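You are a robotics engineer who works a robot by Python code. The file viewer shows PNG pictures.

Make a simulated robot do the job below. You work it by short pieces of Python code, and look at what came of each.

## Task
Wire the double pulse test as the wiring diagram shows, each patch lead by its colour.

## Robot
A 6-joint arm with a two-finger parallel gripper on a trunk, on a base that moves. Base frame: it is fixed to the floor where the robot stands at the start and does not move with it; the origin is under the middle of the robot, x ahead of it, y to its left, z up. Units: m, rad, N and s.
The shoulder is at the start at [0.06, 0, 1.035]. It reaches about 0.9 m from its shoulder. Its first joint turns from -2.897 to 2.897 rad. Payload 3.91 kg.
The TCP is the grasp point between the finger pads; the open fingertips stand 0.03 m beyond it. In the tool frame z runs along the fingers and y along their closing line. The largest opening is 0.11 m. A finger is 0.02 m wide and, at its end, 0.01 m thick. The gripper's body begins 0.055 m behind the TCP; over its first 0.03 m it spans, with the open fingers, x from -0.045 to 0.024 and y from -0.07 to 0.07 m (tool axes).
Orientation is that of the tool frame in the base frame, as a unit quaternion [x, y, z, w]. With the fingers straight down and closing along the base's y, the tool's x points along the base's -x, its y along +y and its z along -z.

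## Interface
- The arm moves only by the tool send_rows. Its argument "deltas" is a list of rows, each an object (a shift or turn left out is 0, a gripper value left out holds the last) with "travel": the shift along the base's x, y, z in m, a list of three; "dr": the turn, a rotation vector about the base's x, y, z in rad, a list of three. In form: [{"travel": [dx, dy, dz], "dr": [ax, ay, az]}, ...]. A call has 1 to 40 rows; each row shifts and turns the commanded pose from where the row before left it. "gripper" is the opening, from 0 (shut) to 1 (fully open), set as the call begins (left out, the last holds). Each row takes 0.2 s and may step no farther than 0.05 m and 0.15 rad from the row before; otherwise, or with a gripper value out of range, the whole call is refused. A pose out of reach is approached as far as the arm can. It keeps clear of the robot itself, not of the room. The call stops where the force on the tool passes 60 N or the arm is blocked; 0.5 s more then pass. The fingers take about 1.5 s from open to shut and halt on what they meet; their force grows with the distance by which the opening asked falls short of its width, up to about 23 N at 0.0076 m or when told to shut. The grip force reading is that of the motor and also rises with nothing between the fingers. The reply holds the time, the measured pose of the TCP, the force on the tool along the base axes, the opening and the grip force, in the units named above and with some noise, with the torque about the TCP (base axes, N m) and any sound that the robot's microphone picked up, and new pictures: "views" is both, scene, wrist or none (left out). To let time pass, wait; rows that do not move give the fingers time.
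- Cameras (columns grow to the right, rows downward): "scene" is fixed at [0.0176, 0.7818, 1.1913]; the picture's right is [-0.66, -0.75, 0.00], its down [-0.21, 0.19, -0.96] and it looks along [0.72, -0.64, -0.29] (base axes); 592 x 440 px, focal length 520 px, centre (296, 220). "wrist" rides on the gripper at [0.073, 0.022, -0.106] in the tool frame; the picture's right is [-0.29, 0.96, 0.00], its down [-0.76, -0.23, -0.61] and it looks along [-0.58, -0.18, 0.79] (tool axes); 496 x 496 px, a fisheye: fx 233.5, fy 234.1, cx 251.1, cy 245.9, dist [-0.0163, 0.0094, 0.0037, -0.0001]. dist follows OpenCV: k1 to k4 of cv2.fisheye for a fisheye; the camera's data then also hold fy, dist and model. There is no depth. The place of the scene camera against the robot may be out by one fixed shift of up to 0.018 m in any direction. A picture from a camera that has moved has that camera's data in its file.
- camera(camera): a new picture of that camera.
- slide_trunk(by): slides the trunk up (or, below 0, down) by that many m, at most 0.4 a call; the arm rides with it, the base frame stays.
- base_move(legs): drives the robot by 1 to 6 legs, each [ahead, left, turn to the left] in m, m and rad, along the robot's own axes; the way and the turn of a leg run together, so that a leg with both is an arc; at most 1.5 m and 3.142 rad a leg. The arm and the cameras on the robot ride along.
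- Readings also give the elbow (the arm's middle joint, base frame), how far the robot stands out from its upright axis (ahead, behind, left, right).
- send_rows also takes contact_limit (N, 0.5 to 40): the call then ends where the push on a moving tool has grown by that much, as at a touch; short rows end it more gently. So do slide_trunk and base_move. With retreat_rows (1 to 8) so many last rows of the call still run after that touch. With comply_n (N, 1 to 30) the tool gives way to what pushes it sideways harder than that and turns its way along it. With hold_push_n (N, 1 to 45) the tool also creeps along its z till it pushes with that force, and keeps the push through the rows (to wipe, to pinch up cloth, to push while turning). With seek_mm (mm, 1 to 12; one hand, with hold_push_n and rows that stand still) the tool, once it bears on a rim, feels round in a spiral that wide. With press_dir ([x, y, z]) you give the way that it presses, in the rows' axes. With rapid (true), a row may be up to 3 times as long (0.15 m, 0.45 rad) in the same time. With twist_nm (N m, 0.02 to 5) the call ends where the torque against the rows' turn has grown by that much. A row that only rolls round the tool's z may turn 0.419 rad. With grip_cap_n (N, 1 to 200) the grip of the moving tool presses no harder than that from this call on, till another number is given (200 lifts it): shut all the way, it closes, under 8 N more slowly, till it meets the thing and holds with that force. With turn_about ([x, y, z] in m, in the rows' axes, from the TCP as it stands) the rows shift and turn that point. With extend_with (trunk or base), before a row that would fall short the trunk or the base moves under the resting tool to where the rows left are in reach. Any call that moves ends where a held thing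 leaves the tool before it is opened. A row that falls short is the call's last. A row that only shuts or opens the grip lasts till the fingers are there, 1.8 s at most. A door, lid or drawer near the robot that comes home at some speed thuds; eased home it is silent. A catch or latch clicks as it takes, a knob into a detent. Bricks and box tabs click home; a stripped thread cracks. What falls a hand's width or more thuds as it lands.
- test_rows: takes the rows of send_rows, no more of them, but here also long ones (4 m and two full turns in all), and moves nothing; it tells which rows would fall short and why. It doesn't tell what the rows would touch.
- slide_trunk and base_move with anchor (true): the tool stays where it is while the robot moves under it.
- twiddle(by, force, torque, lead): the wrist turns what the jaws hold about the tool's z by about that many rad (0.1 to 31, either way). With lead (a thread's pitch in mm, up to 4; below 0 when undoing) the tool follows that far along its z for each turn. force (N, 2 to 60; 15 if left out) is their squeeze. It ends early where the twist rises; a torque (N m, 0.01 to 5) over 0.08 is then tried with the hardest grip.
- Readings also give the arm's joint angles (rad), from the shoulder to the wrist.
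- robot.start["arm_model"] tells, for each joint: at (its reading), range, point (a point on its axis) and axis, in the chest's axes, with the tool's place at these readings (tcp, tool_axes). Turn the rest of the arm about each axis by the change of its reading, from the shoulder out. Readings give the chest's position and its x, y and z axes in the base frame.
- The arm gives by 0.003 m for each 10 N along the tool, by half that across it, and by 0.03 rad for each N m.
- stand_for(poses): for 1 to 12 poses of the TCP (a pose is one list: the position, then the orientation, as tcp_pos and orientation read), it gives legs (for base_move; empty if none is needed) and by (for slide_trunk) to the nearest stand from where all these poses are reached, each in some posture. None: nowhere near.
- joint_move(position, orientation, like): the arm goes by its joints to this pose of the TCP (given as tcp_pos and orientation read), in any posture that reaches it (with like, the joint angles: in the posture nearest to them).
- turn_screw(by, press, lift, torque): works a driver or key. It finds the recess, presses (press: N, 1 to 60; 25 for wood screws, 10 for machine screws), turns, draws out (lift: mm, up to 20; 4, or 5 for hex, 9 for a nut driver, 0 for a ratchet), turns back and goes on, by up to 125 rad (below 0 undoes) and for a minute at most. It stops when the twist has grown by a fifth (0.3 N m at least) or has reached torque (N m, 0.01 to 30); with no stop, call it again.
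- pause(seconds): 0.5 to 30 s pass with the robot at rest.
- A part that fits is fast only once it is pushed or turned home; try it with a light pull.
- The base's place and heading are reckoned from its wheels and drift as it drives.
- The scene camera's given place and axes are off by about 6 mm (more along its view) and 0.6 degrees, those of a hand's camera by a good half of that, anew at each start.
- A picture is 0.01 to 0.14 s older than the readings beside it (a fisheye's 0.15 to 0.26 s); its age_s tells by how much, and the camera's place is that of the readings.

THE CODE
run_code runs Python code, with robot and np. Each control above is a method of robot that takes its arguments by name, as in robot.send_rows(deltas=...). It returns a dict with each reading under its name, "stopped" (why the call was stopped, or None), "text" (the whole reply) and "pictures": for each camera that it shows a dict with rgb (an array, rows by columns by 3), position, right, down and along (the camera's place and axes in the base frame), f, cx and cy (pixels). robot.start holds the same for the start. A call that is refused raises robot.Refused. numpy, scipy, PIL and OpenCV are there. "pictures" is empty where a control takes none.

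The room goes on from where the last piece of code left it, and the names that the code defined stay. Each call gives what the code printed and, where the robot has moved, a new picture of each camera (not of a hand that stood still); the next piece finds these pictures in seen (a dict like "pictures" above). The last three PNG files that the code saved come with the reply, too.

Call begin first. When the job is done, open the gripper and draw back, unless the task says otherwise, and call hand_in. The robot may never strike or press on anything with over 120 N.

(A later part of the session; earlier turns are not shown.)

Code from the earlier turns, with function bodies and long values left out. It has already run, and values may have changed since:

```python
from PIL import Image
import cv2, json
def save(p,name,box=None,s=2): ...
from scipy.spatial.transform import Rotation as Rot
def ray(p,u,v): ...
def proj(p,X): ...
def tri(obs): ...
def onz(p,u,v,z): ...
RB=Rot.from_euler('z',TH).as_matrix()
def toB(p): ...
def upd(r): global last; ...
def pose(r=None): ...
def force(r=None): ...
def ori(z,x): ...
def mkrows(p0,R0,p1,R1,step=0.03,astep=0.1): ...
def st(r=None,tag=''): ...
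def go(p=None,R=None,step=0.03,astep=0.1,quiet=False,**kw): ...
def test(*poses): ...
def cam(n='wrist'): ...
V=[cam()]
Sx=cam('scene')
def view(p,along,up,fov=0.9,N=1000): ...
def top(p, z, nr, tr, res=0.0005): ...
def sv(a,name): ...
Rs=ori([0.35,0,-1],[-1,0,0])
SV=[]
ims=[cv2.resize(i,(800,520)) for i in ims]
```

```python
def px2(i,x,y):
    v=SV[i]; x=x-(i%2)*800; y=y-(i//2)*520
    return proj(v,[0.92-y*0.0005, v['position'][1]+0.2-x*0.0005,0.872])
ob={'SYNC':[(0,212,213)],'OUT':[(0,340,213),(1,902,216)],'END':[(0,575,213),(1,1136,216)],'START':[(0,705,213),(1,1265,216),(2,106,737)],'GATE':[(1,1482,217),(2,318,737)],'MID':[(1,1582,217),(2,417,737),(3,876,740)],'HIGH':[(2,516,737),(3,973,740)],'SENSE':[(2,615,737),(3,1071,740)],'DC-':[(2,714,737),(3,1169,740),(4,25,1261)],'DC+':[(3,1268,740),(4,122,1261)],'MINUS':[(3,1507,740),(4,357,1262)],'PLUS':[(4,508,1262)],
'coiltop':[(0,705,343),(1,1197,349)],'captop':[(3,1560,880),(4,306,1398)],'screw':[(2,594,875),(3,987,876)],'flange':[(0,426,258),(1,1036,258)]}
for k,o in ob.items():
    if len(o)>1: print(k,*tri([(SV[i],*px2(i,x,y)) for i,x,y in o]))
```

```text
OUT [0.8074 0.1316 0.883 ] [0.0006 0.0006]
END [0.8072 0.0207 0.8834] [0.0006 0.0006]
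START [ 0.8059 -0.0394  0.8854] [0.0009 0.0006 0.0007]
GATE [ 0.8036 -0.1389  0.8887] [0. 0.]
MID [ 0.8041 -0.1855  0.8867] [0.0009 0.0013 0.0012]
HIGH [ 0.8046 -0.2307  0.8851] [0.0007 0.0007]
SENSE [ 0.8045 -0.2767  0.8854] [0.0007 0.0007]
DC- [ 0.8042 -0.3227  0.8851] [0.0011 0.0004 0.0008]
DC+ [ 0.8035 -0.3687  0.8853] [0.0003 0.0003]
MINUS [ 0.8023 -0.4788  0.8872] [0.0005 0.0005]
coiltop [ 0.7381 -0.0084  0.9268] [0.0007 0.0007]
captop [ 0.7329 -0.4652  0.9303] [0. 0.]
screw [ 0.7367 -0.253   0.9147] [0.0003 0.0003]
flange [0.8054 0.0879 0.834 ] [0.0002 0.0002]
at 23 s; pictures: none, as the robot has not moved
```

```python
def Rins(yaw=0,a=40):
    # hand leans back toward the robot; camera underneath. yaw: heading of the fingers
    a=np.radians(a); h=np.array([np.cos(yaw),np.sin(yaw),0]); 
    return ori(h*np.sin(a)+np.array([0,0,-np.cos(a)]),-h*np.cos(a)+np.array([0,0,-np.sin(a)]))
CV=list(SV)
def snap(L=None):
    upd(robot.pause(seconds=0.5)); v=cam()
    if L is not None: L.append(v)
    return v
for p,R in [([0.80,-0.48,0.99],Rins(0,40)),([0.80,-0.36,0.98],Rins(-0.7,40)),([0.78,-0.28,0.99],Rins(0.8,40)),([0.78,-0.22,0.99],Rins(1.5,20)),([0.79,-0.2,0.97],Rins(0,40)),([0.78,-0.2,0.99],Rins(-1.5,20)),([0.78,-0.08,0.99],Rins(-0.6,40)),([0.79,0.06,0.99],Rins(0.6,40)),([0.8,0.1,0.99],Rins(0,40))]:
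    go(p,R); snap(CV)
sv(np.vstack([np.hstack([v['rgb'] for v in CV[5+3*i:8+3*i]]) for i in range(3)]),'a.png')
```

```text
p [ 0.8008 -0.4791  0.9915] z [ 0.642  0.001 -0.767] x [-0.767  0.005 -0.642] F [ 0.1  0.3 -0.4] open 0.1099 gf 0.1 q [ 0.44  0.94  0.    0.92  0.46  0.69 -0.72] 
 p [ 0.8009 -0.3604  0.9804] z [ 0.494 -0.416 -0.763] x [-0.583  0.493 -0.646] F [ 0.2  0.5 -0.5] open 0.1099 gf 0.1 q [ 0.08  0.88  0.    1.06 -0.62  0.68  1.  ] 
 p [ 0.7791 -0.2806  0.9891] z [ 0.447  0.457 -0.769] x [-0.536 -0.552 -0.639] F [-0.6 -0.6  0.1] open 0.1099 gf 0.0 q [ 0.26  0.89  0.    1.02  0.73  0.99 -1.41] 
 p [ 0.7785 -0.2195  0.991 ] z [ 0.022  0.346 -0.938] x [-0.066 -0.936 -0.347] F [-0.6 -0.4 -0.9] open 0.1099 gf 0.0 q [ 0.09  1.08  0.    0.55  0.35  1.53 -1.63] 
 p [ 0.7927 -0.2004  0.9703] z [ 0.64   0.004 -0.768] x [-0.768 -0.002 -0.64 ] F [-0.2  0.2  0.5] open 0.1099 gf 0.0 q [-0.05  0.8   0.    1.25 -0.05  0.39  0.08] 
 p [ 0.7782 -0.2005  0.9882] z [ 0.019 -0.347 -0.938] x [-0.064  0.936 -0.347] F [-1.6 -0.7 -0.7] open 0.1099 gf 0.2 q [-0.16  1.09  0.    0.53 -0.35  1.55  1.66] 
 p [ 0.7783 -0.08    0.9885] z [ 0.526 -0.367 -0.767] x [-0.63   0.438 -0.642] F [0.2 0.2 0.1] open 0.1099 gf 0.0 q [-0.4   0.91  0.    0.99 -0.72  0.96  1.33] 
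 p [0.7915 0.0604 0.991 ] z [ 0.524  0.366 -0.769] x [-0.635 -0.435 -0.639] F [-1.1  0.5 -0.3] open 0.1099 gf 0.0 q [-0.38  0.93  0.    0.94  0.28  0.61 -0.41] 
 p [0.802  0.0994 0.9907] z [ 0.645 -0.002 -0.764] x [-0.764 -0.003 -0.645] F [0.1 0.6 0. ] open 0.1099 gf 0.0 q [-0.56  1.03  0.    0.74 -0.48  0.8   0.78]
at 52 s; pictures: scene, wrist, a.png
```

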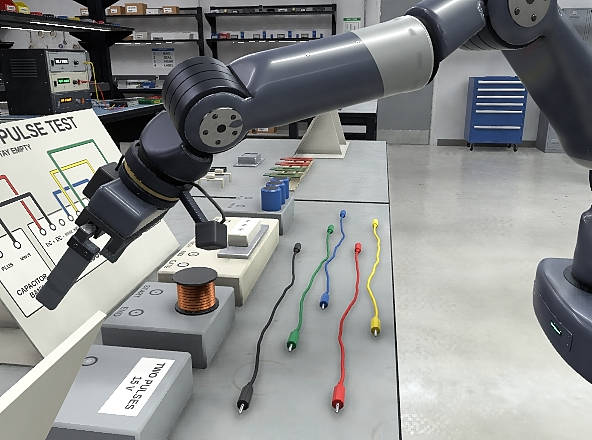

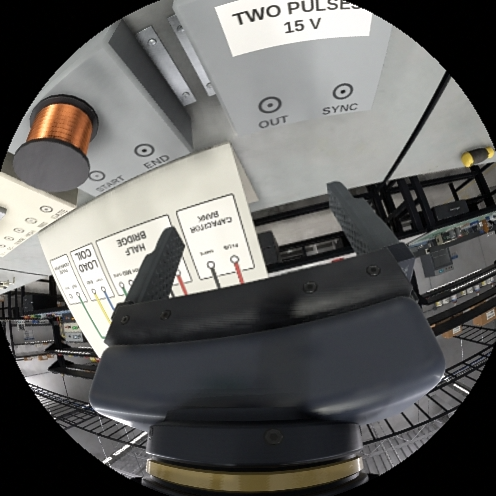

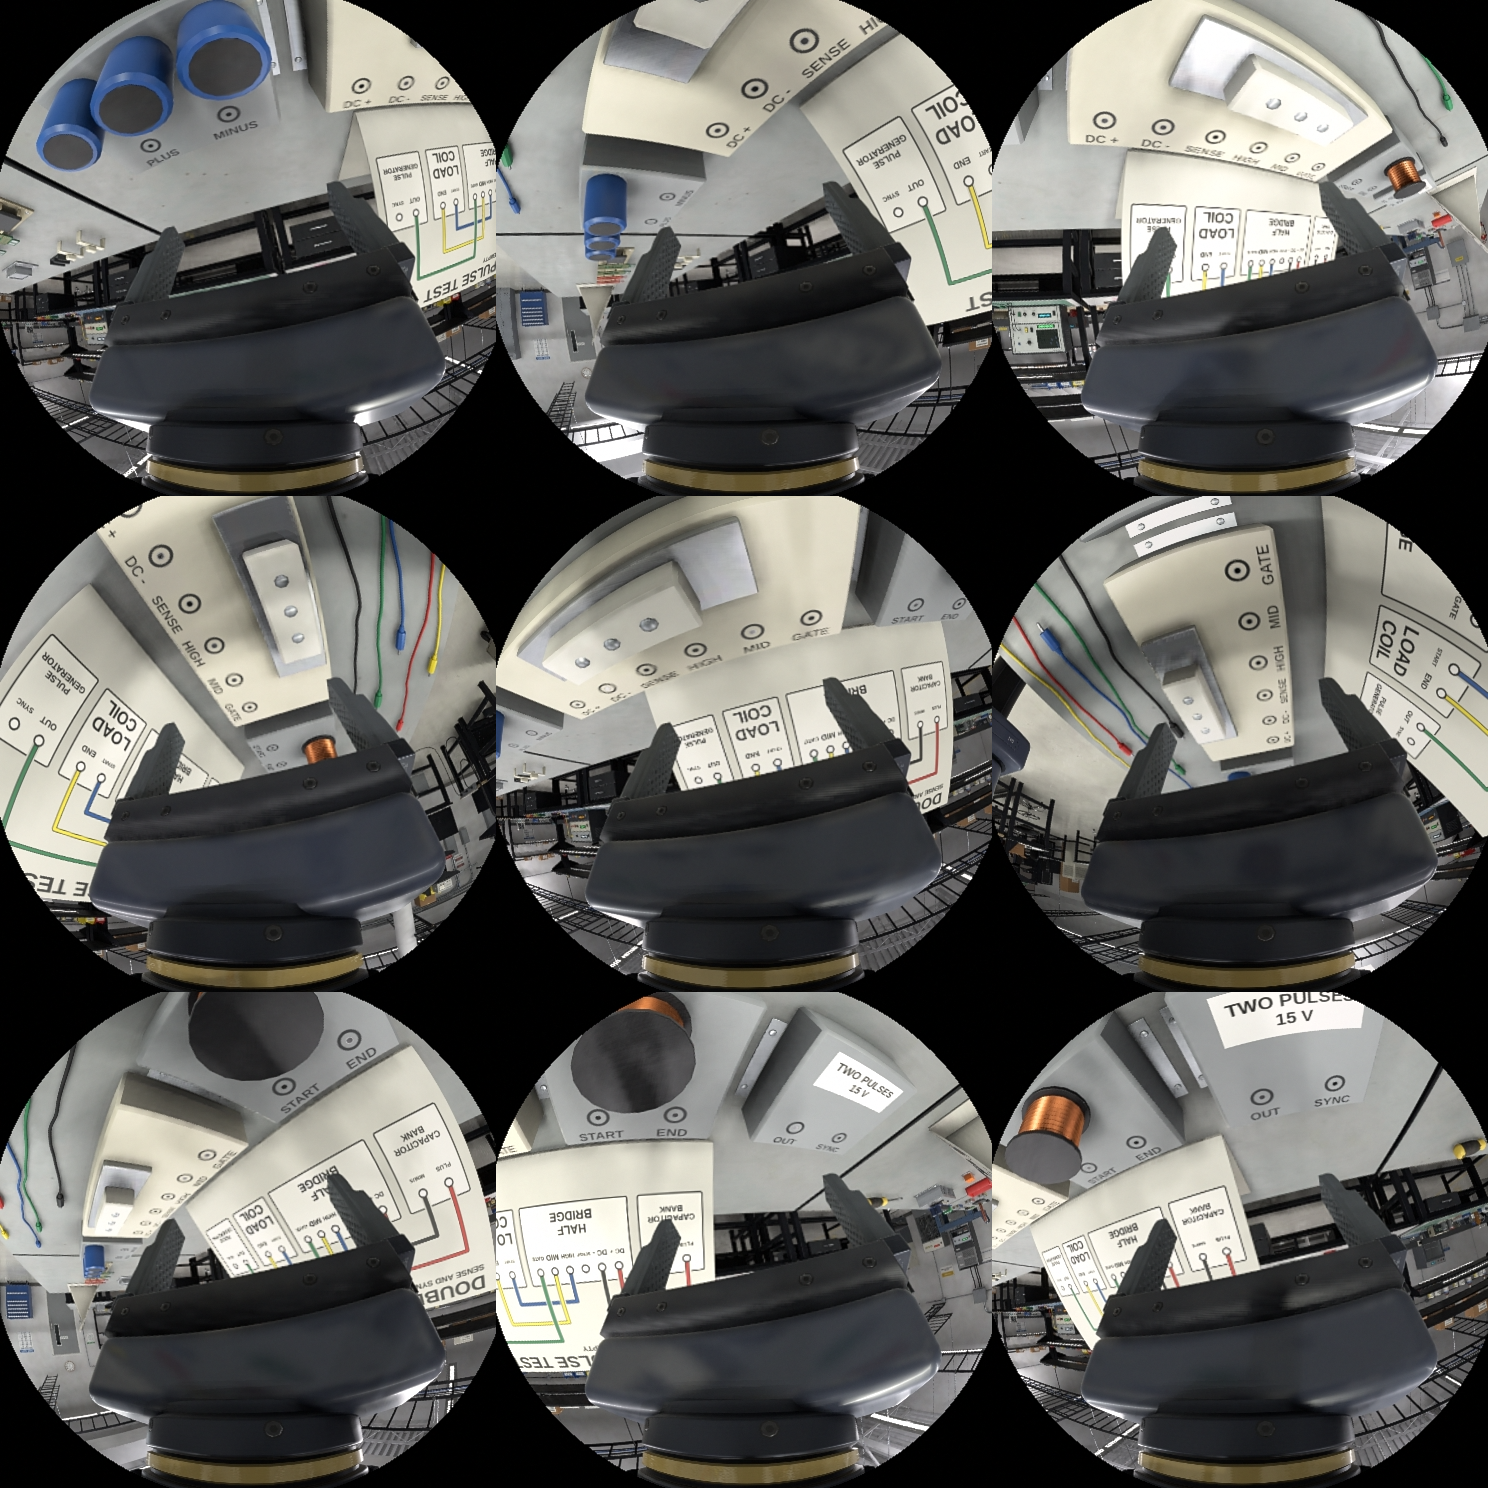

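```python
from scipy.optimize import least_squares
SK={'SYNC':[0.807,0.192,.885],'OUT':[0.807,0.132,.885],'END':[0.8065,0.0207,.885],'START':[0.806,-0.0394,.885],'GATE':[0.805,-0.139,.885],'MID':[0.805,-0.185,.885],'HIGH':[0.8046,-0.231,.885],'SENSE':[0.8045,-0.277,.885],'DC-':[0.8042,-0.3227,.885],'DC+':[0.8035,-0.3687,.885],'MINUS':[0.803,-0.479,.885],'PLUS':[0.803,-0.549,.885]}
res=0.0002
g=np.arange(-55,56)*res; rr=np.hypot(*np.meshgrid(g,g))
TPL=cv2.GaussianBlur((1-((rr>0.0068)&(rr<0.009))).astype(np.float32),(0,0),3)
def ring(v,X,w=0.018):
    X=np.array(X); k=int(w/res); g=np.arange(-k,k+1)*res; A,B=np.meshgrid(g,g,indexing='ij')
    uv=proj(v,np.stack([X[0]+A,X[1]+B,np.full_like(A,X[2])],-1)).astype(np.float32)
    if np.hypot(*(uv[k,k]-[251,246]))>262 or uv[k,k].min()<12 or uv[k,k].max()>484: return None
    im=cv2.remap(cv2.cvtColor(v['rgb'],cv2.COLOR_RGB2GRAY).astype(np.float32),uv[...,0],uv[...,1],cv2.INTER_CUBIC)
    m=cv2.matchTemplate(im,TPL,cv2.TM_CCOEFF_NORMED); i,j=np.unravel_index(m.argmax(),m.shape)
    Y=X+np.array([(i+55-k)*res,(j+55-k)*res,0])
    return proj(v,Y),m.max(),Y
OBS=[]
for i,v in enumerate(CV):
    s=''
    for k,X in SK.items():
        if np.linalg.norm(v['position']-X)>0.3: continue
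        o=ring(v,X)
        if o and o[1]>0.62: OBS.append((i,k,o[0])); s+=f' {k}({o[1]:.2f} {1e3*(o[2][0]-X[0]):.1f},{1e3*(o[2][1]-X[1]):.1f})'
    print(i,s)
def corr(v,c):
    q=dict(v); M=np.column_stack([v['right'],v['down'],v['along']]); q['position']=v['position']+M@c[:3]
    M2=M@Rot.from_rotvec(c[3:6]).as_matrix(); q['right'],q['down'],q['along']=M2.T
    if len(c)>6: q['f']=v['f']*(1+c[6]); q['fy']=v['fy']*(1+c[6])
    return q
keys=list(SK)
def unpack(x,nc): return x[:nc],{k:np.array([x[nc+1+2*i],x[nc+2+2*i],x[nc]]) for i,k in enumerate(keys)}
for nc in (6,7):
    def f(x):
        c,S=unpack(x,nc); C=[corr(v,c) for v in CV]
        return np.concatenate([proj(C[i],S[k])-uv for i,k,uv in OBS]+[c[:3]/0.003*0.5,c[3:6]/0.006*0.5])
    x0=np.concatenate([np.zeros(nc),[.885],np.array([SK[k][:2] for k in keys]).ravel()])
    so=least_squares(f,x0,loss='soft_l1',x_scale=0.001); c,S=unpack(so.x,nc)
    print(nc,'rms',np.sqrt((f(x0)**2).mean()),np.sqrt((so.fun**2).mean()),c, np.sqrt(np.diag(np.linalg.inv(so.jac.T@so.jac)))[:nc+3]*0.5)
    print({k:S[k] for k in keys})
    if nc==6: CC,SOCK=c.copy(),S
```

```text
0  SYNC(0.87 0.4,-0.8) OUT(0.86 0.2,-0.6) END(0.84 0.4,0.6) START(0.85 0.8,-0.2)
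1  SYNC(0.83 -0.8,-2.8) OUT(0.89 -1.0,-2.0) END(0.87 -0.6,-0.2) START(0.90 -0.4,-0.6) GATE(0.78 0.6,-2.2) MID(0.82 0.4,-3.4)
2  END(0.82 -1.0,-0.4) START(0.87 -0.6,0.6) GATE(0.86 0.4,0.8) MID(0.87 0.2,0.8) HIGH(0.84 0.6,0.6) SENSE(0.81 0.8,0.0) DC-(0.79 1.0,-1.0) DC+(0.87 1.6,-1.8)
3  GATE(0.80 -1.0,-1.2) MID(0.78 -1.0,-0.4) HIGH(0.79 -0.6,0.2) SENSE(0.85 -0.6,0.4) DC-(0.98 -0.2,0.0) DC+(0.86 0.4,-0.2) MINUS(0.86 0.8,-1.4) PLUS(0.95 0.8,-3.2)
4  DC-(0.79 -0.8,-0.6) DC+(0.78 -0.2,-0.2) MINUS(0.98 0.2,0.2) PLUS(0.85 0.0,-0.6)
5  SENSE(0.67 3.0,2.4) DC-(0.84 3.0,2.2) DC+(0.79 3.4,1.8) MINUS(0.87 3.6,0.6) PLUS(0.85 3.4,-1.2)
6  SENSE(0.88 -0.8,-3.6) DC-(0.85 -0.8,-5.0) DC+(0.87 -0.6,-6.4)
7  DC-(0.88 4.2,6.8) DC+(0.90 4.8,5.8)
8 
9  START(0.94 3.4,3.8) GATE(0.85 4.6,2.2) MID(0.97 4.8,1.0) HIGH(0.86 5.4,-0.4) SENSE(0.75 5.6,-2.2) DC-(0.92 6.0,-4.6) DC+(0.79 6.6,-6.8)
10 
11  END(0.95 1.0,-3.6) START(0.82 1.4,-4.8) GATE(0.67 1.8,-6.8)
12  SYNC(0.82 4.0,5.8) OUT(0.97 4.0,5.2) END(0.89 4.0,4.6) START(0.76 4.4,3.0)
13  SYNC(0.86 3.4,0.4) OUT(0.92 3.4,-0.6) END(0.84 3.8,-2.0) START(0.71 4.2,-4.4)
6 rms 2.3856470786533928 0.42695432166196917 [ 0.0001  0.0004 -0.0075  0.0011  0.0034  0.0078] [0.0004 0.001  0.0003 0.0032 0.0014 0.001  0.0006 0.0004 0.0004]
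{'SYNC': array([0.8016, 0.1938, 0.8903]), 'OUT': array([0.8011, 0.1337, 0.8903]), 'END': array([0.8005, 0.0236, 0.8903]), 'START': array([ 0.8   , -0.0364,  0.8903]), 'GATE': array([ 0.7995, -0.1357,  0.8903]), 'MID': array([ 0.7991, -0.1816,  0.8903]), 'HIGH': array([ 0.7989, -0.2274,  0.8903]), 'SENSE': array([ 0.7985, -0.2737,  0.8903]), 'DC-': array([ 0.7983, -0.3198,  0.8903]), 'DC+': array([ 0.7979, -0.3657,  0.8903]), 'MINUS': array([ 0.7971, -0.4757,  0.8903]), 'PLUS': array([ 0.7967, -0.546 ,  0.8903])}
7 rms 2.3856470786533928 0.426239332052818 [ 0.0002  0.0004 -0.007   0.0006  0.0031  0.0077 -0.0023] [0.0004 0.001  0.0007 0.0033 0.0015 0.001  0.0032 0.0006 0.0004 0.0004]
{'SYNC': array([0.8015, 0.1937, 0.8904]), 'OUT': array([0.8011, 0.1337, 0.8904]), 'END': array([0.8005, 0.0235, 0.8904]), 'START': array([ 0.7999, -0.0365,  0.8904]), 'GATE': array([ 0.7994, -0.1357,  0.8904]), 'MID': array([ 0.7991, -0.1817,  0.8904]), 'HIGH': array([ 0.7989, -0.2275,  0.8904]), 'SENSE': array([ 0.7985, -0.2738,  0.8904]), 'DC-': array([ 0.7982, -0.3198,  0.8904]), 'DC+': array([ 0.7978, -0.3658,  0.8904]), 'MINUS': array([ 0.7971, -0.4758,  0.8904]), 'PLUS': array([ 0.7966, -0.546 ,  0.8904])}
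at 52 s; pictures: none, as the robot has not moved
```

```python
for it in range(2):
    OBS=[]
    for i,v0 in enumerate(CV):
        v=corr(v0,CC); s=''
        for k,X in SOCK.items():
            if np.linalg.norm(v['position']-X)>0.27: continue
            o=ring(v,X,0.014)
            if o and o[1]>0.7: OBS.append((i,k,o[0])); s+=f' {k}({o[1]:.2f} {1e3*(o[2][0]-X[0]):.1f},{1e3*(o[2][1]-X[1]):.1f})'
        if it: print(i,s)
    nc=6
    x0=np.concatenate([CC,[.89],np.array([SOCK[k][:2] for k in keys]).ravel()])
    so=least_squares(f,x0,loss='soft_l1',x_scale=0.001); CC,SOCK=unpack(so.x,nc)
    print(np.sqrt((so.fun**2).mean()),CC)
print(SOCK)
def snap(L=None):
    upd(robot.pause(seconds=0.5)); v=corr(cam(),CC)
    if L is not None: L.append(v)
    return v
LV=[]
Rd=ori([0.2,0,-1],[-1,0,0])
for t_ in [0.08,-0.1,-0.36,-0.55]:
    go([0.68,t_,0.99],Rd); snap(LV)
ims=[top(v,0.84,(0.46,0.72),(v['position'][1]-0.2,v['position'][1]+0.2),0.0005)[:520,:800] for v in LV]
sv(np.vstack([np.hstack(ims[0:2]),np.hstack(ims[2:4])]),'a.png')
```

```text
0.5384549890381475 [ 0.0005  0.0002 -0.0075  0.0019  0.0032  0.0064]
0  SYNC(0.87 0.2,0.2) OUT(0.86 0.4,0.6) END(0.84 0.2,1.2) START(0.85 0.4,1.2)
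1  OUT(0.89 -0.4,-0.8) END(0.87 -0.6,-0.2) START(0.90 -0.4,-0.6) GATE(0.78 -0.4,-1.0)
2  START(0.87 0.2,0.6) GATE(0.85 0.2,0.8) MID(0.87 0.2,0.6) HIGH(0.84 0.2,0.6) SENSE(0.81 0.2,0.6) DC-(0.78 0.2,0.6)
3  MID(0.78 -0.4,-0.2) HIGH(0.79 -0.4,0.0) SENSE(0.85 -0.4,0.0) DC-(0.98 -0.4,0.0) DC+(0.85 0.0,0.0) MINUS(0.86 0.2,-0.4)
4  DC+(0.78 0.0,0.0) MINUS(0.98 0.2,-0.4) PLUS(0.85 0.0,-0.6)
5  DC-(0.83 -0.2,0.0) DC+(0.79 0.0,0.2) MINUS(0.87 0.0,0.6) PLUS(0.86 -0.4,0.8)
6  SENSE(0.88 -0.2,0.2) DC-(0.85 -0.4,0.2) DC+(0.88 -0.2,0.0) MINUS(0.85 -0.6,0.2)
7  MID(0.78 0.2,-0.6) HIGH(0.76 0.2,-0.4) SENSE(0.82 0.2,-0.2) DC-(0.88 0.2,0.0) DC+(0.91 0.4,0.0)
8  GATE(0.78 0.8,-0.4) MID(0.81 0.6,-0.4) HIGH(0.87 0.2,-0.6) SENSE(0.84 0.2,-0.4) DC-(0.90 0.0,-0.4)
9  START(0.94 0.0,0.8) GATE(0.85 0.2,1.0) MID(0.97 0.2,0.8) HIGH(0.87 0.2,0.6) SENSE(0.76 0.4,0.6) DC-(0.94 0.6,0.2) DC+(0.82 0.8,-0.2)
10  GATE(0.85 -0.6,-1.2) MID(0.86 -0.8,-1.4) HIGH(0.79 -1.0,-1.6) SENSE(0.78 -1.2,-1.6)
11  END(0.94 0.8,-0.4) START(0.82 1.0,-0.4) GATE(0.88 0.8,-0.6) MID(0.87 0.8,-1.0)
12  SYNC(0.82 -0.2,-1.2) OUT(0.97 0.0,-0.8) END(0.90 -0.4,-0.2) START(0.76 0.0,-0.6)
13  SYNC(0.86 -0.6,0.0) OUT(0.92 -0.2,0.2) END(0.84 -0.6,0.8) START(0.72 -0.4,0.4)
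0.5382345438231397 [ 0.0005  0.0002 -0.0075  0.0016  0.0033  0.0065]
{'SYNC': array([0.8013, 0.194 , 0.8902]), 'OUT': array([0.8008, 0.134 , 0.8902]), 'END': array([0.8003, 0.0238, 0.8902]), 'START': array([ 0.7998, -0.0362,  0.8902]), 'GATE': array([ 0.7991, -0.1361,  0.8902]), 'MID': array([ 0.7989, -0.1818,  0.8902]), 'HIGH': array([ 0.7986, -0.2277,  0.8902]), 'SENSE': array([ 0.7983, -0.2736,  0.8902]), 'DC-': array([ 0.7981, -0.3196,  0.8902]), 'DC+': array([ 0.7977, -0.3656,  0.8902]), 'MINUS': array([ 0.7968, -0.4755,  0.8902]), 'PLUS': array([ 0.7965, -0.5456,  0.8902])}
 p [0.6797 0.0805 0.9892] z [ 0.193 -0.004 -0.981] x [-0.981  0.001 -0.193] F [-0.3 -0.5  0. ] open 0.1099 gf 0.1 q [-0.56  0.89  0.    0.89 -0.11  1.2   0.58] 
 p [ 0.6786 -0.1004  0.9898] z [ 0.193 -0.004 -0.981] x [-0.981  0.001 -0.193] F [-0.9 -0.8 -0.4] open 0.1099 gf 0.1 q [-0.26  0.7   0.    1.22 -0.06  1.03  0.26] 
 p [ 0.6817 -0.3593  0.9884] z [ 0.197  0.002 -0.98 ] x [-0.98  -0.005 -0.197] F [ 0.9 -0.3  0.1] open 0.1099 gf 0.0 q [ 0.25  0.71  0.    1.2   0.06  1.04 -0.3 ] 
 p [ 0.6791 -0.5507  0.9897] z [ 0.198  0.005 -0.98 ] x [-0.98   0.002 -0.198] F [-1.1 -0.   0. ] open 0.1099 gf 0.2 q [ 0.56  0.93  0.    0.81  0.12  1.24 -0.61]
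at 62 s; pictures: scene, wrist, a.png
```

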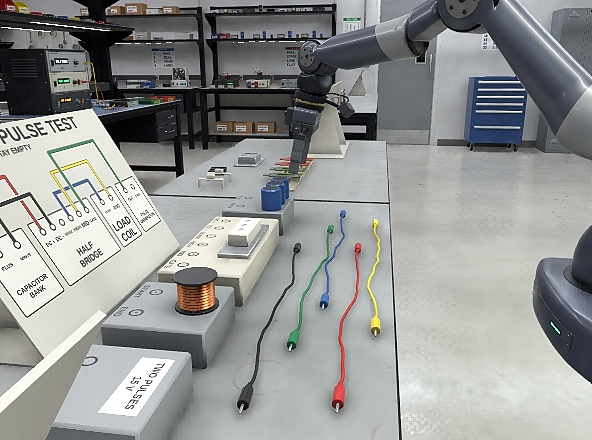

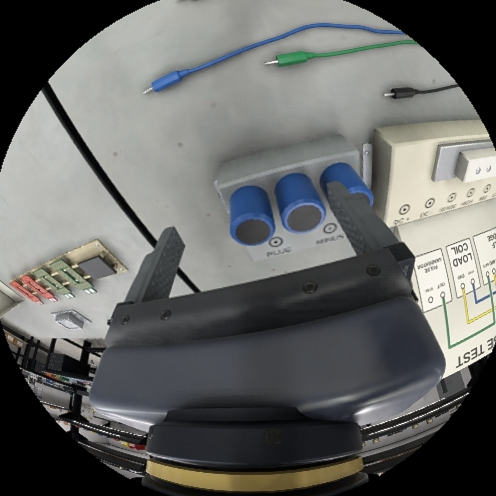

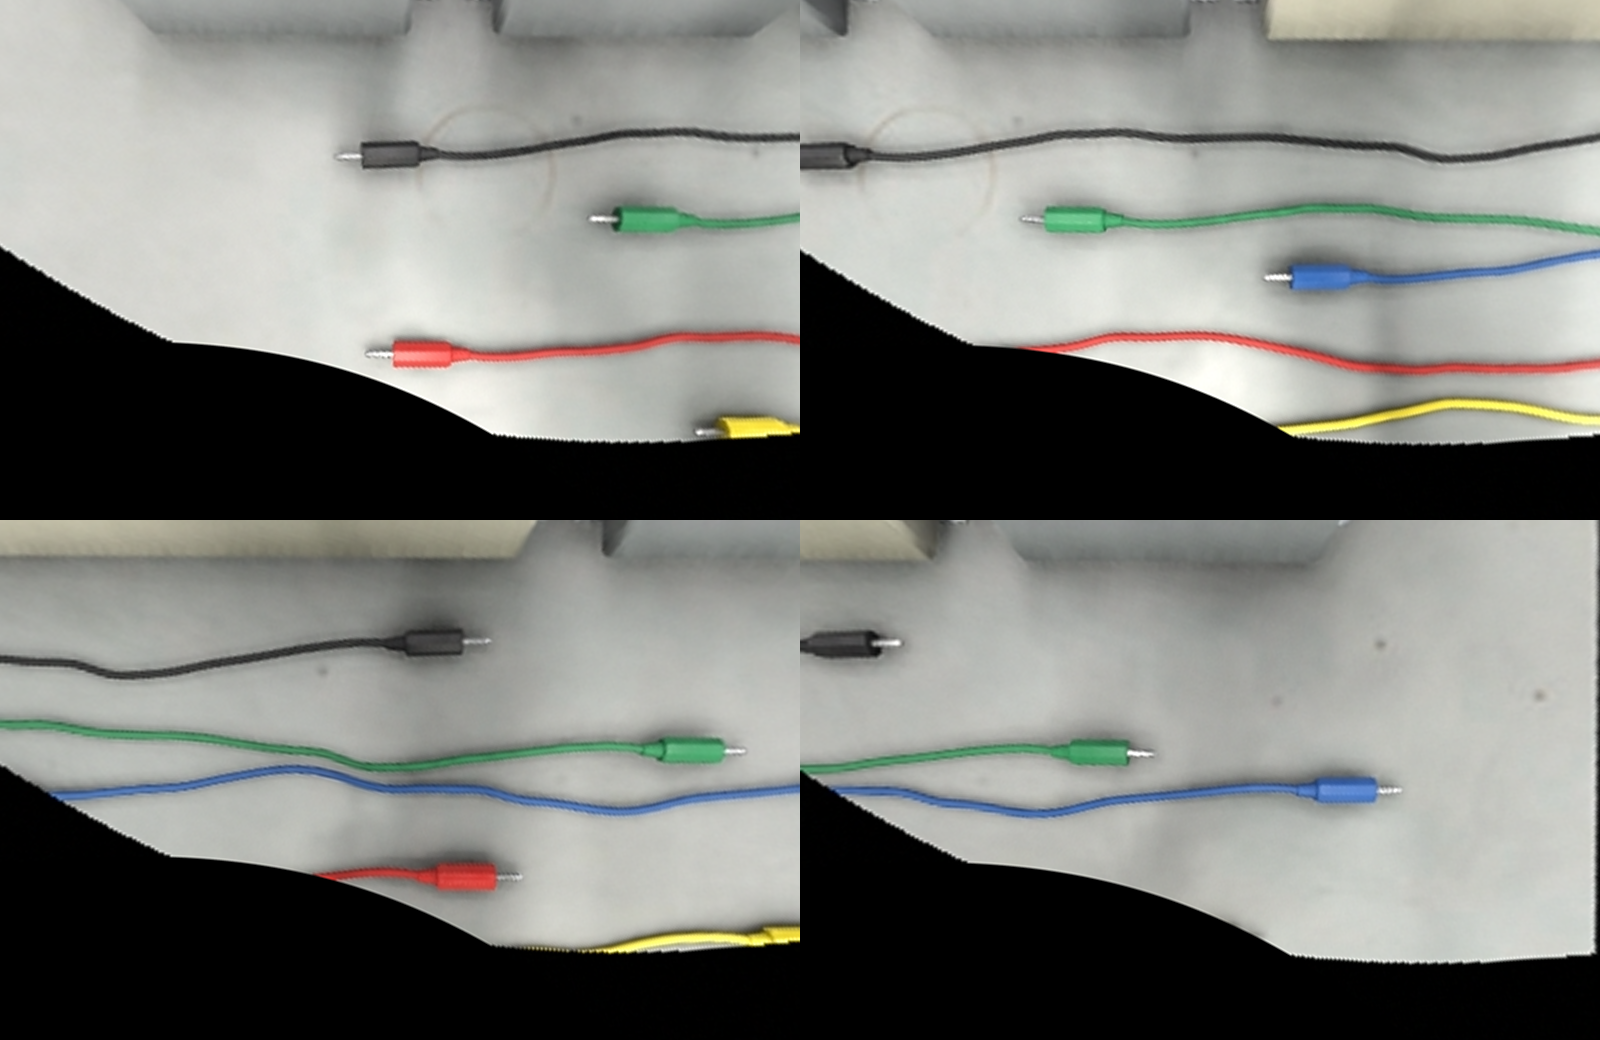

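```python
def px3(i,x,y):
    v=LV[i]; x=x-(i%2)*800; y=y-(i//2)*520
    return proj(v,[0.72-y*0.0005, v['position'][1]+0.2-x*0.0005,0.84])
for k,o in {'gLtip':[(0,589,218),(1,1020,218)],'gRtip':[(2,746,751),(3,1155,754)],'kRtip':[(2,491,641),(3,902,642)],'spot':[(0,577,121),(1,1018,121)],'spot2':[(0,756,152),(1,1194,155)]}.items():
    print(k,*tri([(LV[i],*px3(i,x,y)) for i,x,y in o]))
def Rpick(yaw,a=40):
    # yaw: heading of the plug's pin; the fingers point that way and a deg down; camera on top
    a=np.radians(a); h=np.array([np.cos(yaw),np.sin(yaw),0]); u=np.array([0,0,1.])
    return ori(h*np.cos(a)-u*np.sin(a),h*np.sin(a)+u*np.cos(a))
Rv=ori([0,0,-1],[-1,0,0])
go([0.64,-0.60,0.93],Rv,gripper=0.0)
go([0.64,-0.60,0.885],Rv)
r=go([0.64,-0.60,0.855],Rv,step=0.002,contact_limit=3)
r=upd(robot.pause(seconds=0.6)); st(r); v=cam(); save(v,'a.png',(150,130,350,330),5)
go([0.64,-0.60,0.93],Rv)
```

```text
gLtip [0.6102 0.0118 0.847 ] [0. 0.]
gRtip [ 0.6034 -0.5061  0.8446] [0.0008 0.0008]
kRtip [ 0.6582 -0.3812  0.8435] [0.0003 0.0003]
spot [0.6594 0.0153 0.8404] [0. 0.]
spot2 [ 0.6427 -0.0726  0.8423] [0.0007 0.0007]
 p [ 0.6395 -0.6006  0.9314] z [-0.001  0.003 -1.   ] x [-1.     0.003  0.001] F [ 0.8  0.1 -0.1] open 0.0395 gf 0.0 q [ 0.63  1.07  0.    0.7   0.    1.36 -0.64] 
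 p [ 0.6394 -0.5985  0.8843] z [-0.002  0.001 -1.   ] x [-1.     0.003  0.002] F [-0.4 -0.7 -0.6] open 0.0 gf 18.5 q [ 0.63  1.13  0.    0.74  0.    1.27 -0.64] 
 p [ 0.6405 -0.5996  0.8699] z [ 0.  0. -1.] x [-1.    -0.003  0.   ] F [ 0.2 -0.9  0.7] open 0.0 gf 18.2 q [ 0.63  1.15  0.    0.74  0.    1.25 -0.65] STOP:stopped in row 10: the force on the tool changed by as much as was asked; the commanded pose now lies on the row's line, as far along as the tool got
 p [ 0.6404 -0.5995  0.8699] z [-0.003 -0.001 -1.   ] x [-1.    -0.008  0.003] F [ 0.7 -0.3 -0.4] open 0.0 gf 17.5 q [ 0.63  1.15  0.    0.74  0.    1.25 -0.65] 
 p [ 0.6398 -0.6018  0.9312] z [ 0.006  0.004 -1.   ] x [-1.     0.001 -0.006] F [ 1.  -0.3 -0.3] open 0.0 gf 18.6 q [ 0.63  1.08  0.    0.7   0.    1.36 -0.65]
at 68 s; pictures: scene, wrist, a.png
```

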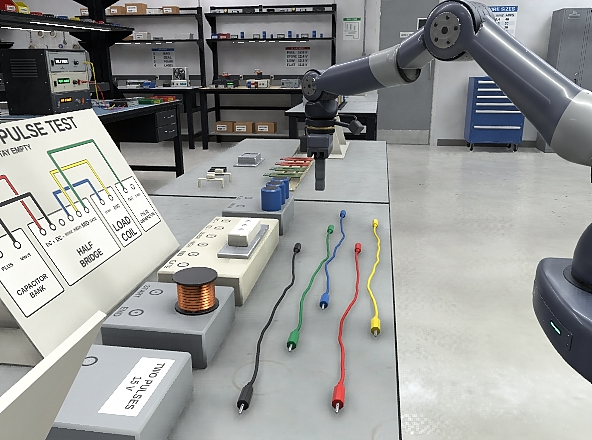

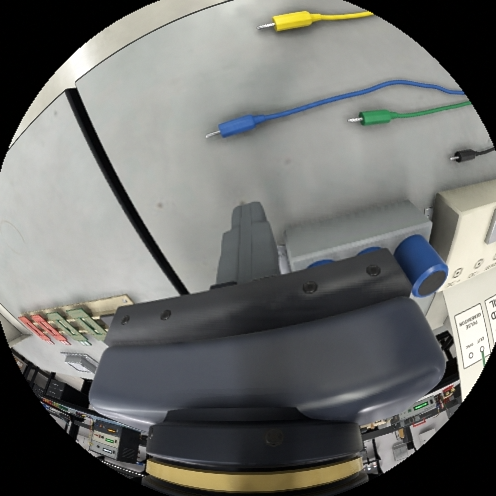

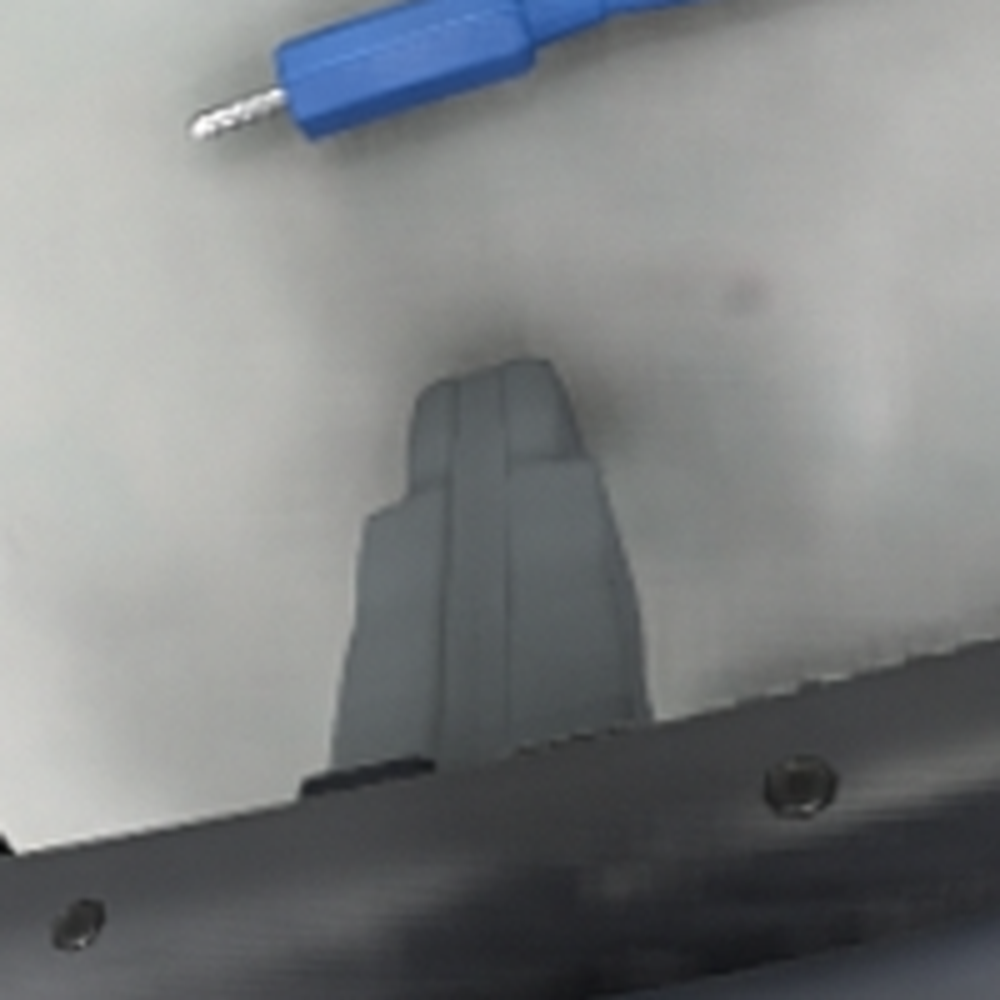

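```python
v=snap(); p,R=v['tcp']
def toolcam(v):
    p,R=v['tcp']; q=dict(v); q['position']=R.T@(v['position']-p)
    for k in ('right','down','along'): q[k]=R.T@v[k]
    return q
Ts=[toolcam(corr(u,CC)) for u in CV]
TC=dict(Ts[0]); TC.pop('rgb')
for k in ('position','right','down','along'): TC[k]=np.mean([u[k] for u in Ts],0); print(k,TC[k],np.std([u[k] for u in Ts],0))
print('tip',proj(TC,[0.01,0,0.03]),proj(TC,[0.01,0.055,0.03]),proj(TC,[-0.01,0.055,0.03]),proj(TC,[0.01,-0.055,0.03]))
def onplane(p,uv,ax,val):
    o,d=ray(p,*uv); return o+d*(val-o[ax])/d[ax]
for uv in [(118,305),(395,248),(105,345),(410,296),(92,410),(443,375)]: print(uv,onplane(TC,uv,0,0.024))
for uv in [(246,203.5),(260,202),(233,209),(251,203),(241,205.5),(266,222),(223,233),(278,272),(217,281)]: print(uv,onplane(TC,uv,0,0.01))
save(CV[5],'a.png',(100,150,420,330),4.5)
```

```text
position [ 0.0774  0.0236 -0.111 ] [0.0009 0.001  0.0009]
right [-0.2938  0.9558 -0.0057] [0.0009 0.0003 0.0017]
down [-0.7589 -0.2369 -0.6066] [0.0009 0.0013 0.0011]
along [-0.5812 -0.1738  0.795 ] [0.001  0.0016 0.0008]
tip [245.7555 202.9706] [324.7528 182.7658] [328.5452 208.1147] [174.8059 224.3729]
(118, 305) [ 0.024  -0.0531 -0.0566]
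(395, 248) [ 0.024   0.0574 -0.0586]
(105, 345) [ 0.024  -0.0508 -0.0773]
(410, 296) [ 0.024   0.0528 -0.0781]
(92, 410) [ 0.024  -0.0462 -0.1037]
(443, 375) [ 0.024   0.0516 -0.1021]
(246, 203.5) [0.01   0.0002 0.0291]
(260, 202) [0.01   0.0098 0.0257]
(233, 209) [ 0.01   -0.0089  0.0264]
(251, 203) [0.01   0.0037 0.0278]
(241, 205.5) [ 0.01   -0.0033  0.0282]
(266, 222) [ 0.01    0.0122 -0.0005]
(223, 233) [ 0.01   -0.0134 -0.0001]
(278, 272) [ 0.01    0.015  -0.0412]
(217, 281) [ 0.01   -0.0126 -0.0385]
at 69 s; pictures: scene, wrist, a.png
```

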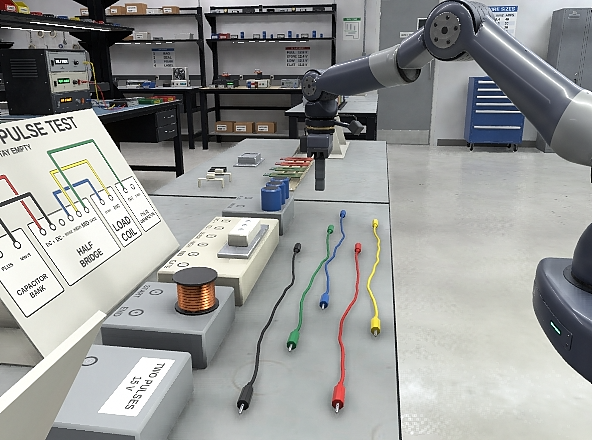

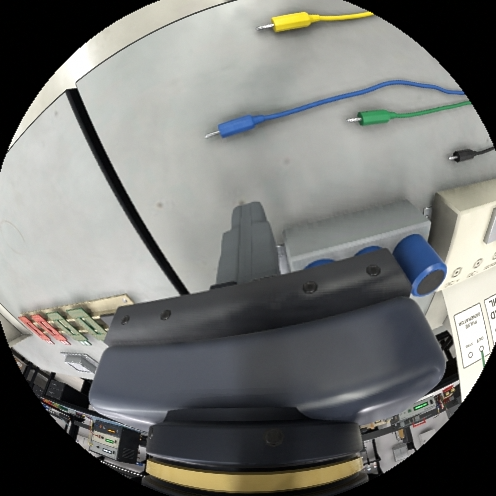

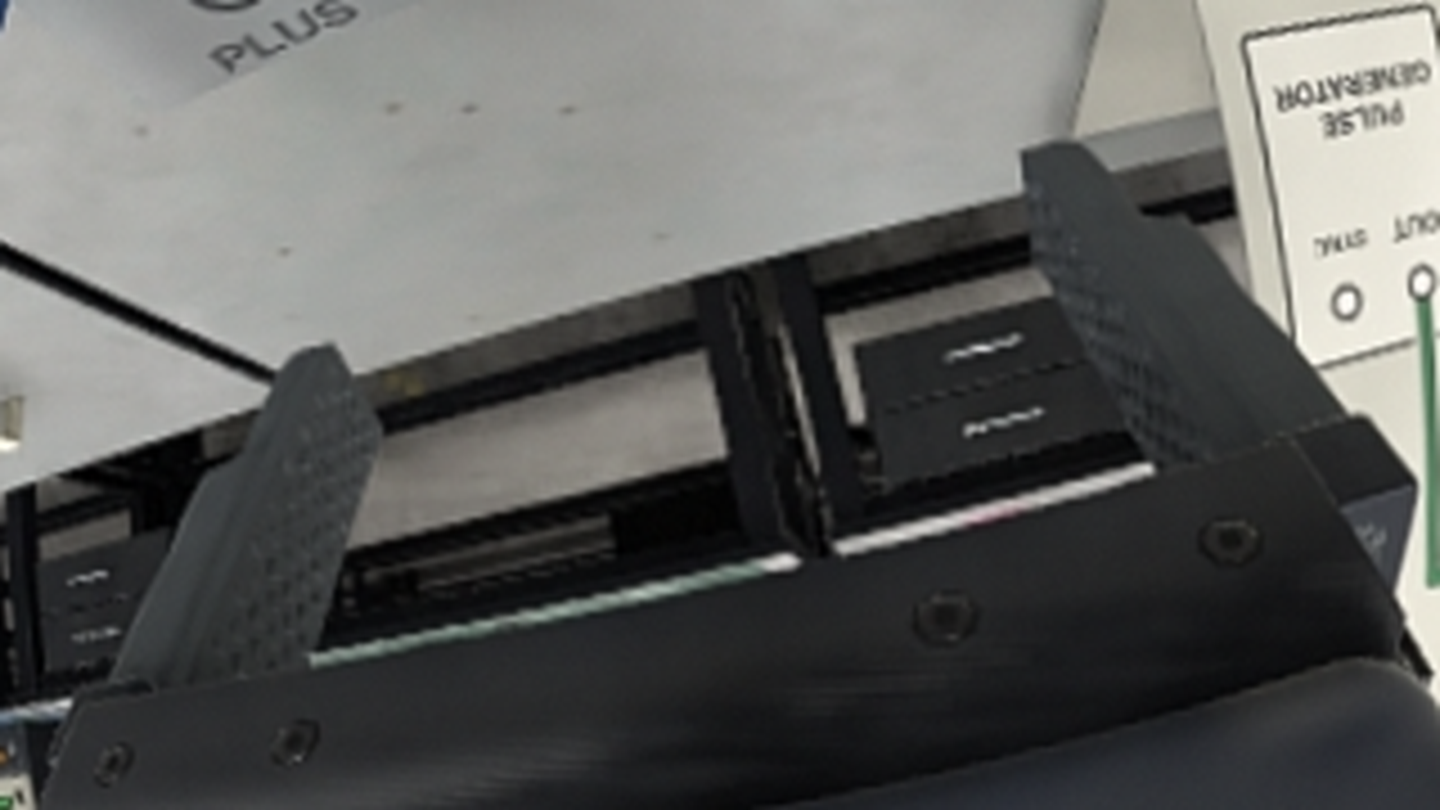

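```python
r=robot.camera(camera='wrist'); print(r.keys(), r['text'])
A=[];B=[]
for i in range(12):
    r=robot.send_rows(deltas=[{}],views='wrist'); p,R=pose(r); A.append(np.r_[p,Rot.from_matrix(R@Rv.T).as_rotvec(),force(r)])
    q=toB(r['pictures']['wrist']); B.append(np.r_[q['position'],q['along']])
A=np.array(A);B=np.array(B);print(A.mean(0),A.std(0));print(B.mean(0),B.std(0))
B=[]
for i in range(6):
    q=cam(); B.append(np.r_[q['position'],q['along']])
print(np.array(B))
```

```text
dict_keys(['stopped', 'text', 'taken', 'pictures']) taken
[ 0.6399 -0.6017  0.9309  0.0043 -0.0058 -0.0011  0.0961 -0.1326  0.075 ] [0.     0.     0.     0.     0.     0.     0.4299 0.5083 0.3443]
[ 0.5672 -0.58    1.0348  0.5844 -0.1728 -0.7929] [0. 0. 0. 0. 0. 0.]
[[ 0.5671 -0.5801  1.0348  0.5844 -0.1728 -0.7929]
 [ 0.5671 -0.5801  1.0348  0.5844 -0.1728 -0.7929]
 [ 0.5671 -0.5801  1.0348  0.5844 -0.1728 -0.7929]
 [ 0.5671 -0.5801  1.0348  0.5844 -0.1728 -0.7929]
 [ 0.5671 -0.5801  1.0348  0.5844 -0.1728 -0.7929]
 [ 0.5671 -0.5801  1.0348  0.5844 -0.1728 -0.7929]]
at 73 s; pictures: scene, wrist
```

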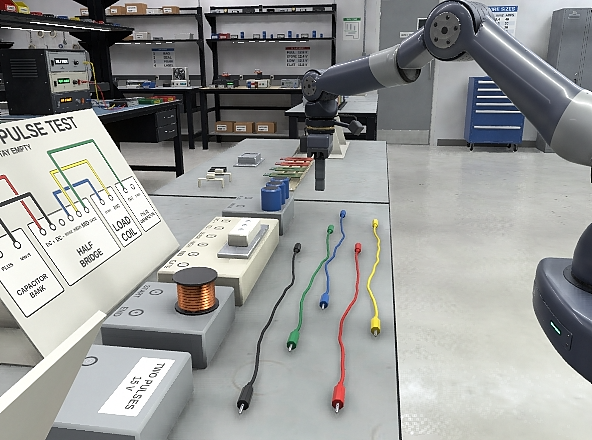

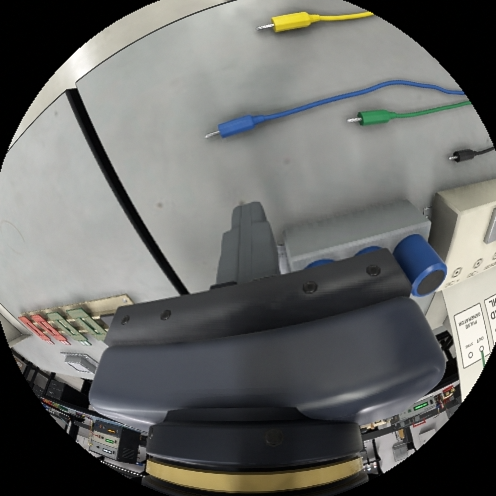

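```python
T0=[toolcam(u) for u in CV]
MP=np.mean([u['position'] for u in T0],0); MR=Rot.from_matrix([np.column_stack([u['right'],u['down'],u['along']]) for u in T0]).mean().as_matrix()
print(MP,MR.T)
def cpose(q):
    M=Rot.from_matrix(np.column_stack([q['right'],q['down'],q['along']])).as_matrix(); R=M@MR.T
    return q['position']-R@MP,R
c=np.zeros(3)
for d in [[0,0,0.01]]*3+[[0,0.02,0]]*3+[[-0.005,0,0]]*3+[[0.001,0,0]]*3+[[0,0.05,0]]*2:
    c+=d
    r=upd(robot.send_rows(deltas=[{'travel':(RB@np.array(d)*0.5).tolist()}]*2+[{},{}],views='wrist')); p,R=pose(r); p2,R2=cpose(toB(r['pictures']['wrist']))
    print(p-c,Rot.from_matrix(R@Rv.T).as_rotvec(),'|',p2-c,Rot.from_matrix(R2@Rv.T).as_rotvec())
```

```text
[ 0.0733  0.0219 -0.105 ] [[-0.2908  0.9568  0.0008]
 [-0.7599 -0.2304 -0.6079]
 [-0.5814 -0.1773  0.794 ]]
[ 0.6405 -0.6012  0.9294] [ 0.0043 -0.0058 -0.0011] | [ 0.6403 -0.6013  0.9296] [ 0.0038 -0.0046 -0.0015]
[ 0.6397 -0.6008  0.9311] [ 0.0043 -0.0058 -0.0011] | [ 0.6411 -0.6005  0.9307] [ 0.0031 -0.0047 -0.0011]
[ 0.6398 -0.6011  0.9293] [ 0.0043 -0.0058 -0.0011] | [ 0.6402 -0.6017  0.9293] [ 0.0028 -0.0043 -0.0022]
[ 0.6399 -0.6005  0.9298] [ 0.0043 -0.0058 -0.0029] | [ 0.6403 -0.6009  0.9289] [ 0.0038 -0.0044 -0.0028]
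[ 0.6405 -0.6006  0.9304] [ 0.0024 -0.0051 -0.0029] | [ 0.641  -0.6011  0.9304] [ 0.003  -0.0051 -0.0025]
[ 0.6398 -0.6001  0.93  ] [ 0.0024 -0.0051 -0.0029] | [ 0.64   -0.6005  0.9296] [ 0.002  -0.006  -0.0021]
[ 0.6398 -0.6015  0.9283] [ 0.0005 -0.0044 -0.0011] | [ 0.6407 -0.6018  0.9291] [ 0.004  -0.0053 -0.0014]
[ 0.6401 -0.6003  0.93  ] [ 0.0005 -0.0044 -0.0011] | [ 0.6414 -0.6006  0.9305] [ 0.0049 -0.0062 -0.0031]
[ 0.6407 -0.5997  0.9309] [ 0.0005 -0.0044 -0.0011] | [ 0.6401 -0.6013  0.9314] [ 0.0036 -0.0068 -0.0023]
[ 0.6413 -0.6006  0.9312] [ 0.0005 -0.0044 -0.0011] | [ 0.6402 -0.6007  0.9303] [ 0.0028 -0.0055 -0.0028]
[ 0.6408 -0.6002  0.9286] [ 0.0005 -0.0044 -0.0011] | [ 0.6406 -0.6018  0.9295] [ 0.0027 -0.0047 -0.0026]
[ 0.6401 -0.6014  0.9297] [ 0.0005 -0.0044 -0.0011] | [ 0.6408 -0.6009  0.9299] [ 0.0035 -0.0058 -0.0026]
[ 0.6402 -0.6019  0.9305] [-0.002  -0.0057 -0.0029] | [ 0.6413 -0.6021  0.9307] [-0.0027 -0.0056 -0.0037]
[ 0.641  -0.6013  0.9308] [ 0.0005 -0.0044 -0.0011] | [ 0.6418 -0.6021  0.9304] [-0.0005 -0.0037 -0.0027]
at 85 s; pictures: scene, wrist
```

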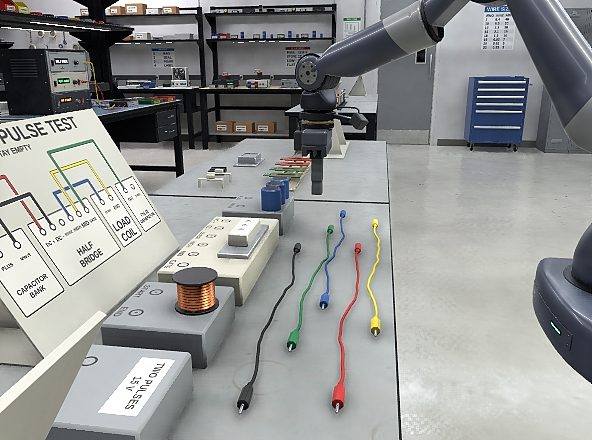

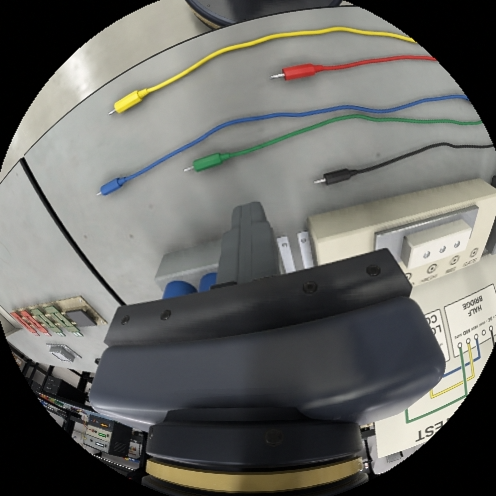

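```python
ZP=0.8462
def snap(L=None):
    r=upd(robot.send_rows(deltas=[{},{}],views='wrist')); q=toB(r['pictures']['wrist'])
    p1,R1=pose(r); p2,R2=cpose(q)
    p=(p1+p2)/2; R=Rot.from_matrix([R1,R2]).mean([0.3,0.7]).as_matrix()
    q['position']=p+R@MP; q['right'],q['down'],q['along']=(R@MR).T
    v=corr(q,CC); v['tcp']=(p,R)
    if L is not None: L.append(v)
    return v
TC=toolcam(snap()); TC.pop('rgb')
def cscore(im,col):
    a=im.astype(np.float32); r_,g_,b_=a[...,0],a[...,1],a[...,2]; s=a.sum(-1)+30
    if col=='black': return np.clip((135-a.max(-1))/40,0,1)*np.clip((35-(a.max(-1)-a.min(-1)))/10,0,1)
    x={'red':r_-np.maximum(g_,b_),'green':g_-np.maximum(r_,b_)*0.5-r_*0.5,'blue':b_-(r_+g_)/2,'yellow':np.minimum(r_,g_)-b_}[col]/s
    return np.clip((x-0.03)/0.07,0,1)
def findplug(v,col,c0,yaw0,name='a.png',z=None,w=0.04):
    z=z or ZP; rs=0.0001*1.0
    im=top(v,z,(c0[0]-w,c0[0]+w),(c0[1]-w,c0[1]+w),rs); m=cv2.GaussianBlur(cscore(im,col),(0,0),2)
    from scipy.ndimage import map_coordinates
    A,B=np.meshgrid(np.arange(-0.028,0.0201,0.0005),np.arange(-0.010,0.0101,0.0005))
    def sig(x): return 1/(1+np.exp(-x/0.0004))
    hw=np.where(A>-0.014,0.0066,np.clip(0.0045+(A+0.014)*0.2,0.0022,1)); M=sig(hw-abs(B))*sig(0.014-A)
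    def topx(X,Y): return (c0[1]+w-Y)/rs,(c0[0]+w-X)/rs
    def ff(x):
        cs,sn=np.cos(x[2]),np.sin(x[2]); u,vv=topx(x[0]+A*cs-B*sn,x[1]+A*sn+B*cs)
        return (map_coordinates(m,[vv,u],order=1)-M).ravel()
    best=None
    for dn in (-.012,-.006,0,.006,.012):
      for dt in (-.012,-.006,0,.006,.012):
        x=[c0[0]+dn,c0[1]+dt,yaw0]; s=least_squares(ff,x,x_scale=[.001,.001,.05],diff_step=None,max_nfev=25)
        if best is None or s.cost<best.cost: best=s
    x=best.x; cs,sn=np.cos(x[2]),np.sin(x[2]); im=im.copy()
    pts=[topx(x[0]+a*cs-b*sn,x[1]+a*sn+b*cs) for a,b in [(-.014,-.0066),(.014,-.0066),(.014,0),(.028,0),(.014,0),(.014,.0066),(-.014,.0066)]]
    cv2.polylines(im,[np.int32(pts)],True,(255,0,255),1); sv(im,name)
    print(col,'centre',x[:2],'yaw deg',np.degrees(x[2]).round(1),'cost',round(best.cost,1))
    return np.array([x[0],x[1],z]),x[2]
go([0.64,-0.3,0.97],Rv,gripper=0.3)
Rl=Rpick(np.pi/2,90)
go([0.635,0.06,0.96],Rpick(np.pi/2,70))
v=snap(); c,yw=findplug(v,'black',[0.642,0.108],np.pi/2)
```

```text
p [ 0.64   -0.3008  0.9686] z [ 0.004 -0.001 -1.   ] x [-1.     0.005 -0.004] F [ 0.5  0.3 -0.2] open 0.0329 gf 0.1 q [ 0.14  0.7   0.    1.28 -0.    1.16 -0.15] 
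 p [0.6341 0.061  0.9615] z [-0.004  0.343 -0.939] x [-0.005  0.939  0.343] F [ 0.2  1.  -0.1] open 0.0329 gf 0.1 q [-0.42  0.8   0.    1.16  0.37  1.07  1.8 ] 
black centre [0.6413 0.1097] yaw deg 90.9 cost 39.0
at 92 s; pictures: scene, wrist, a.png
```

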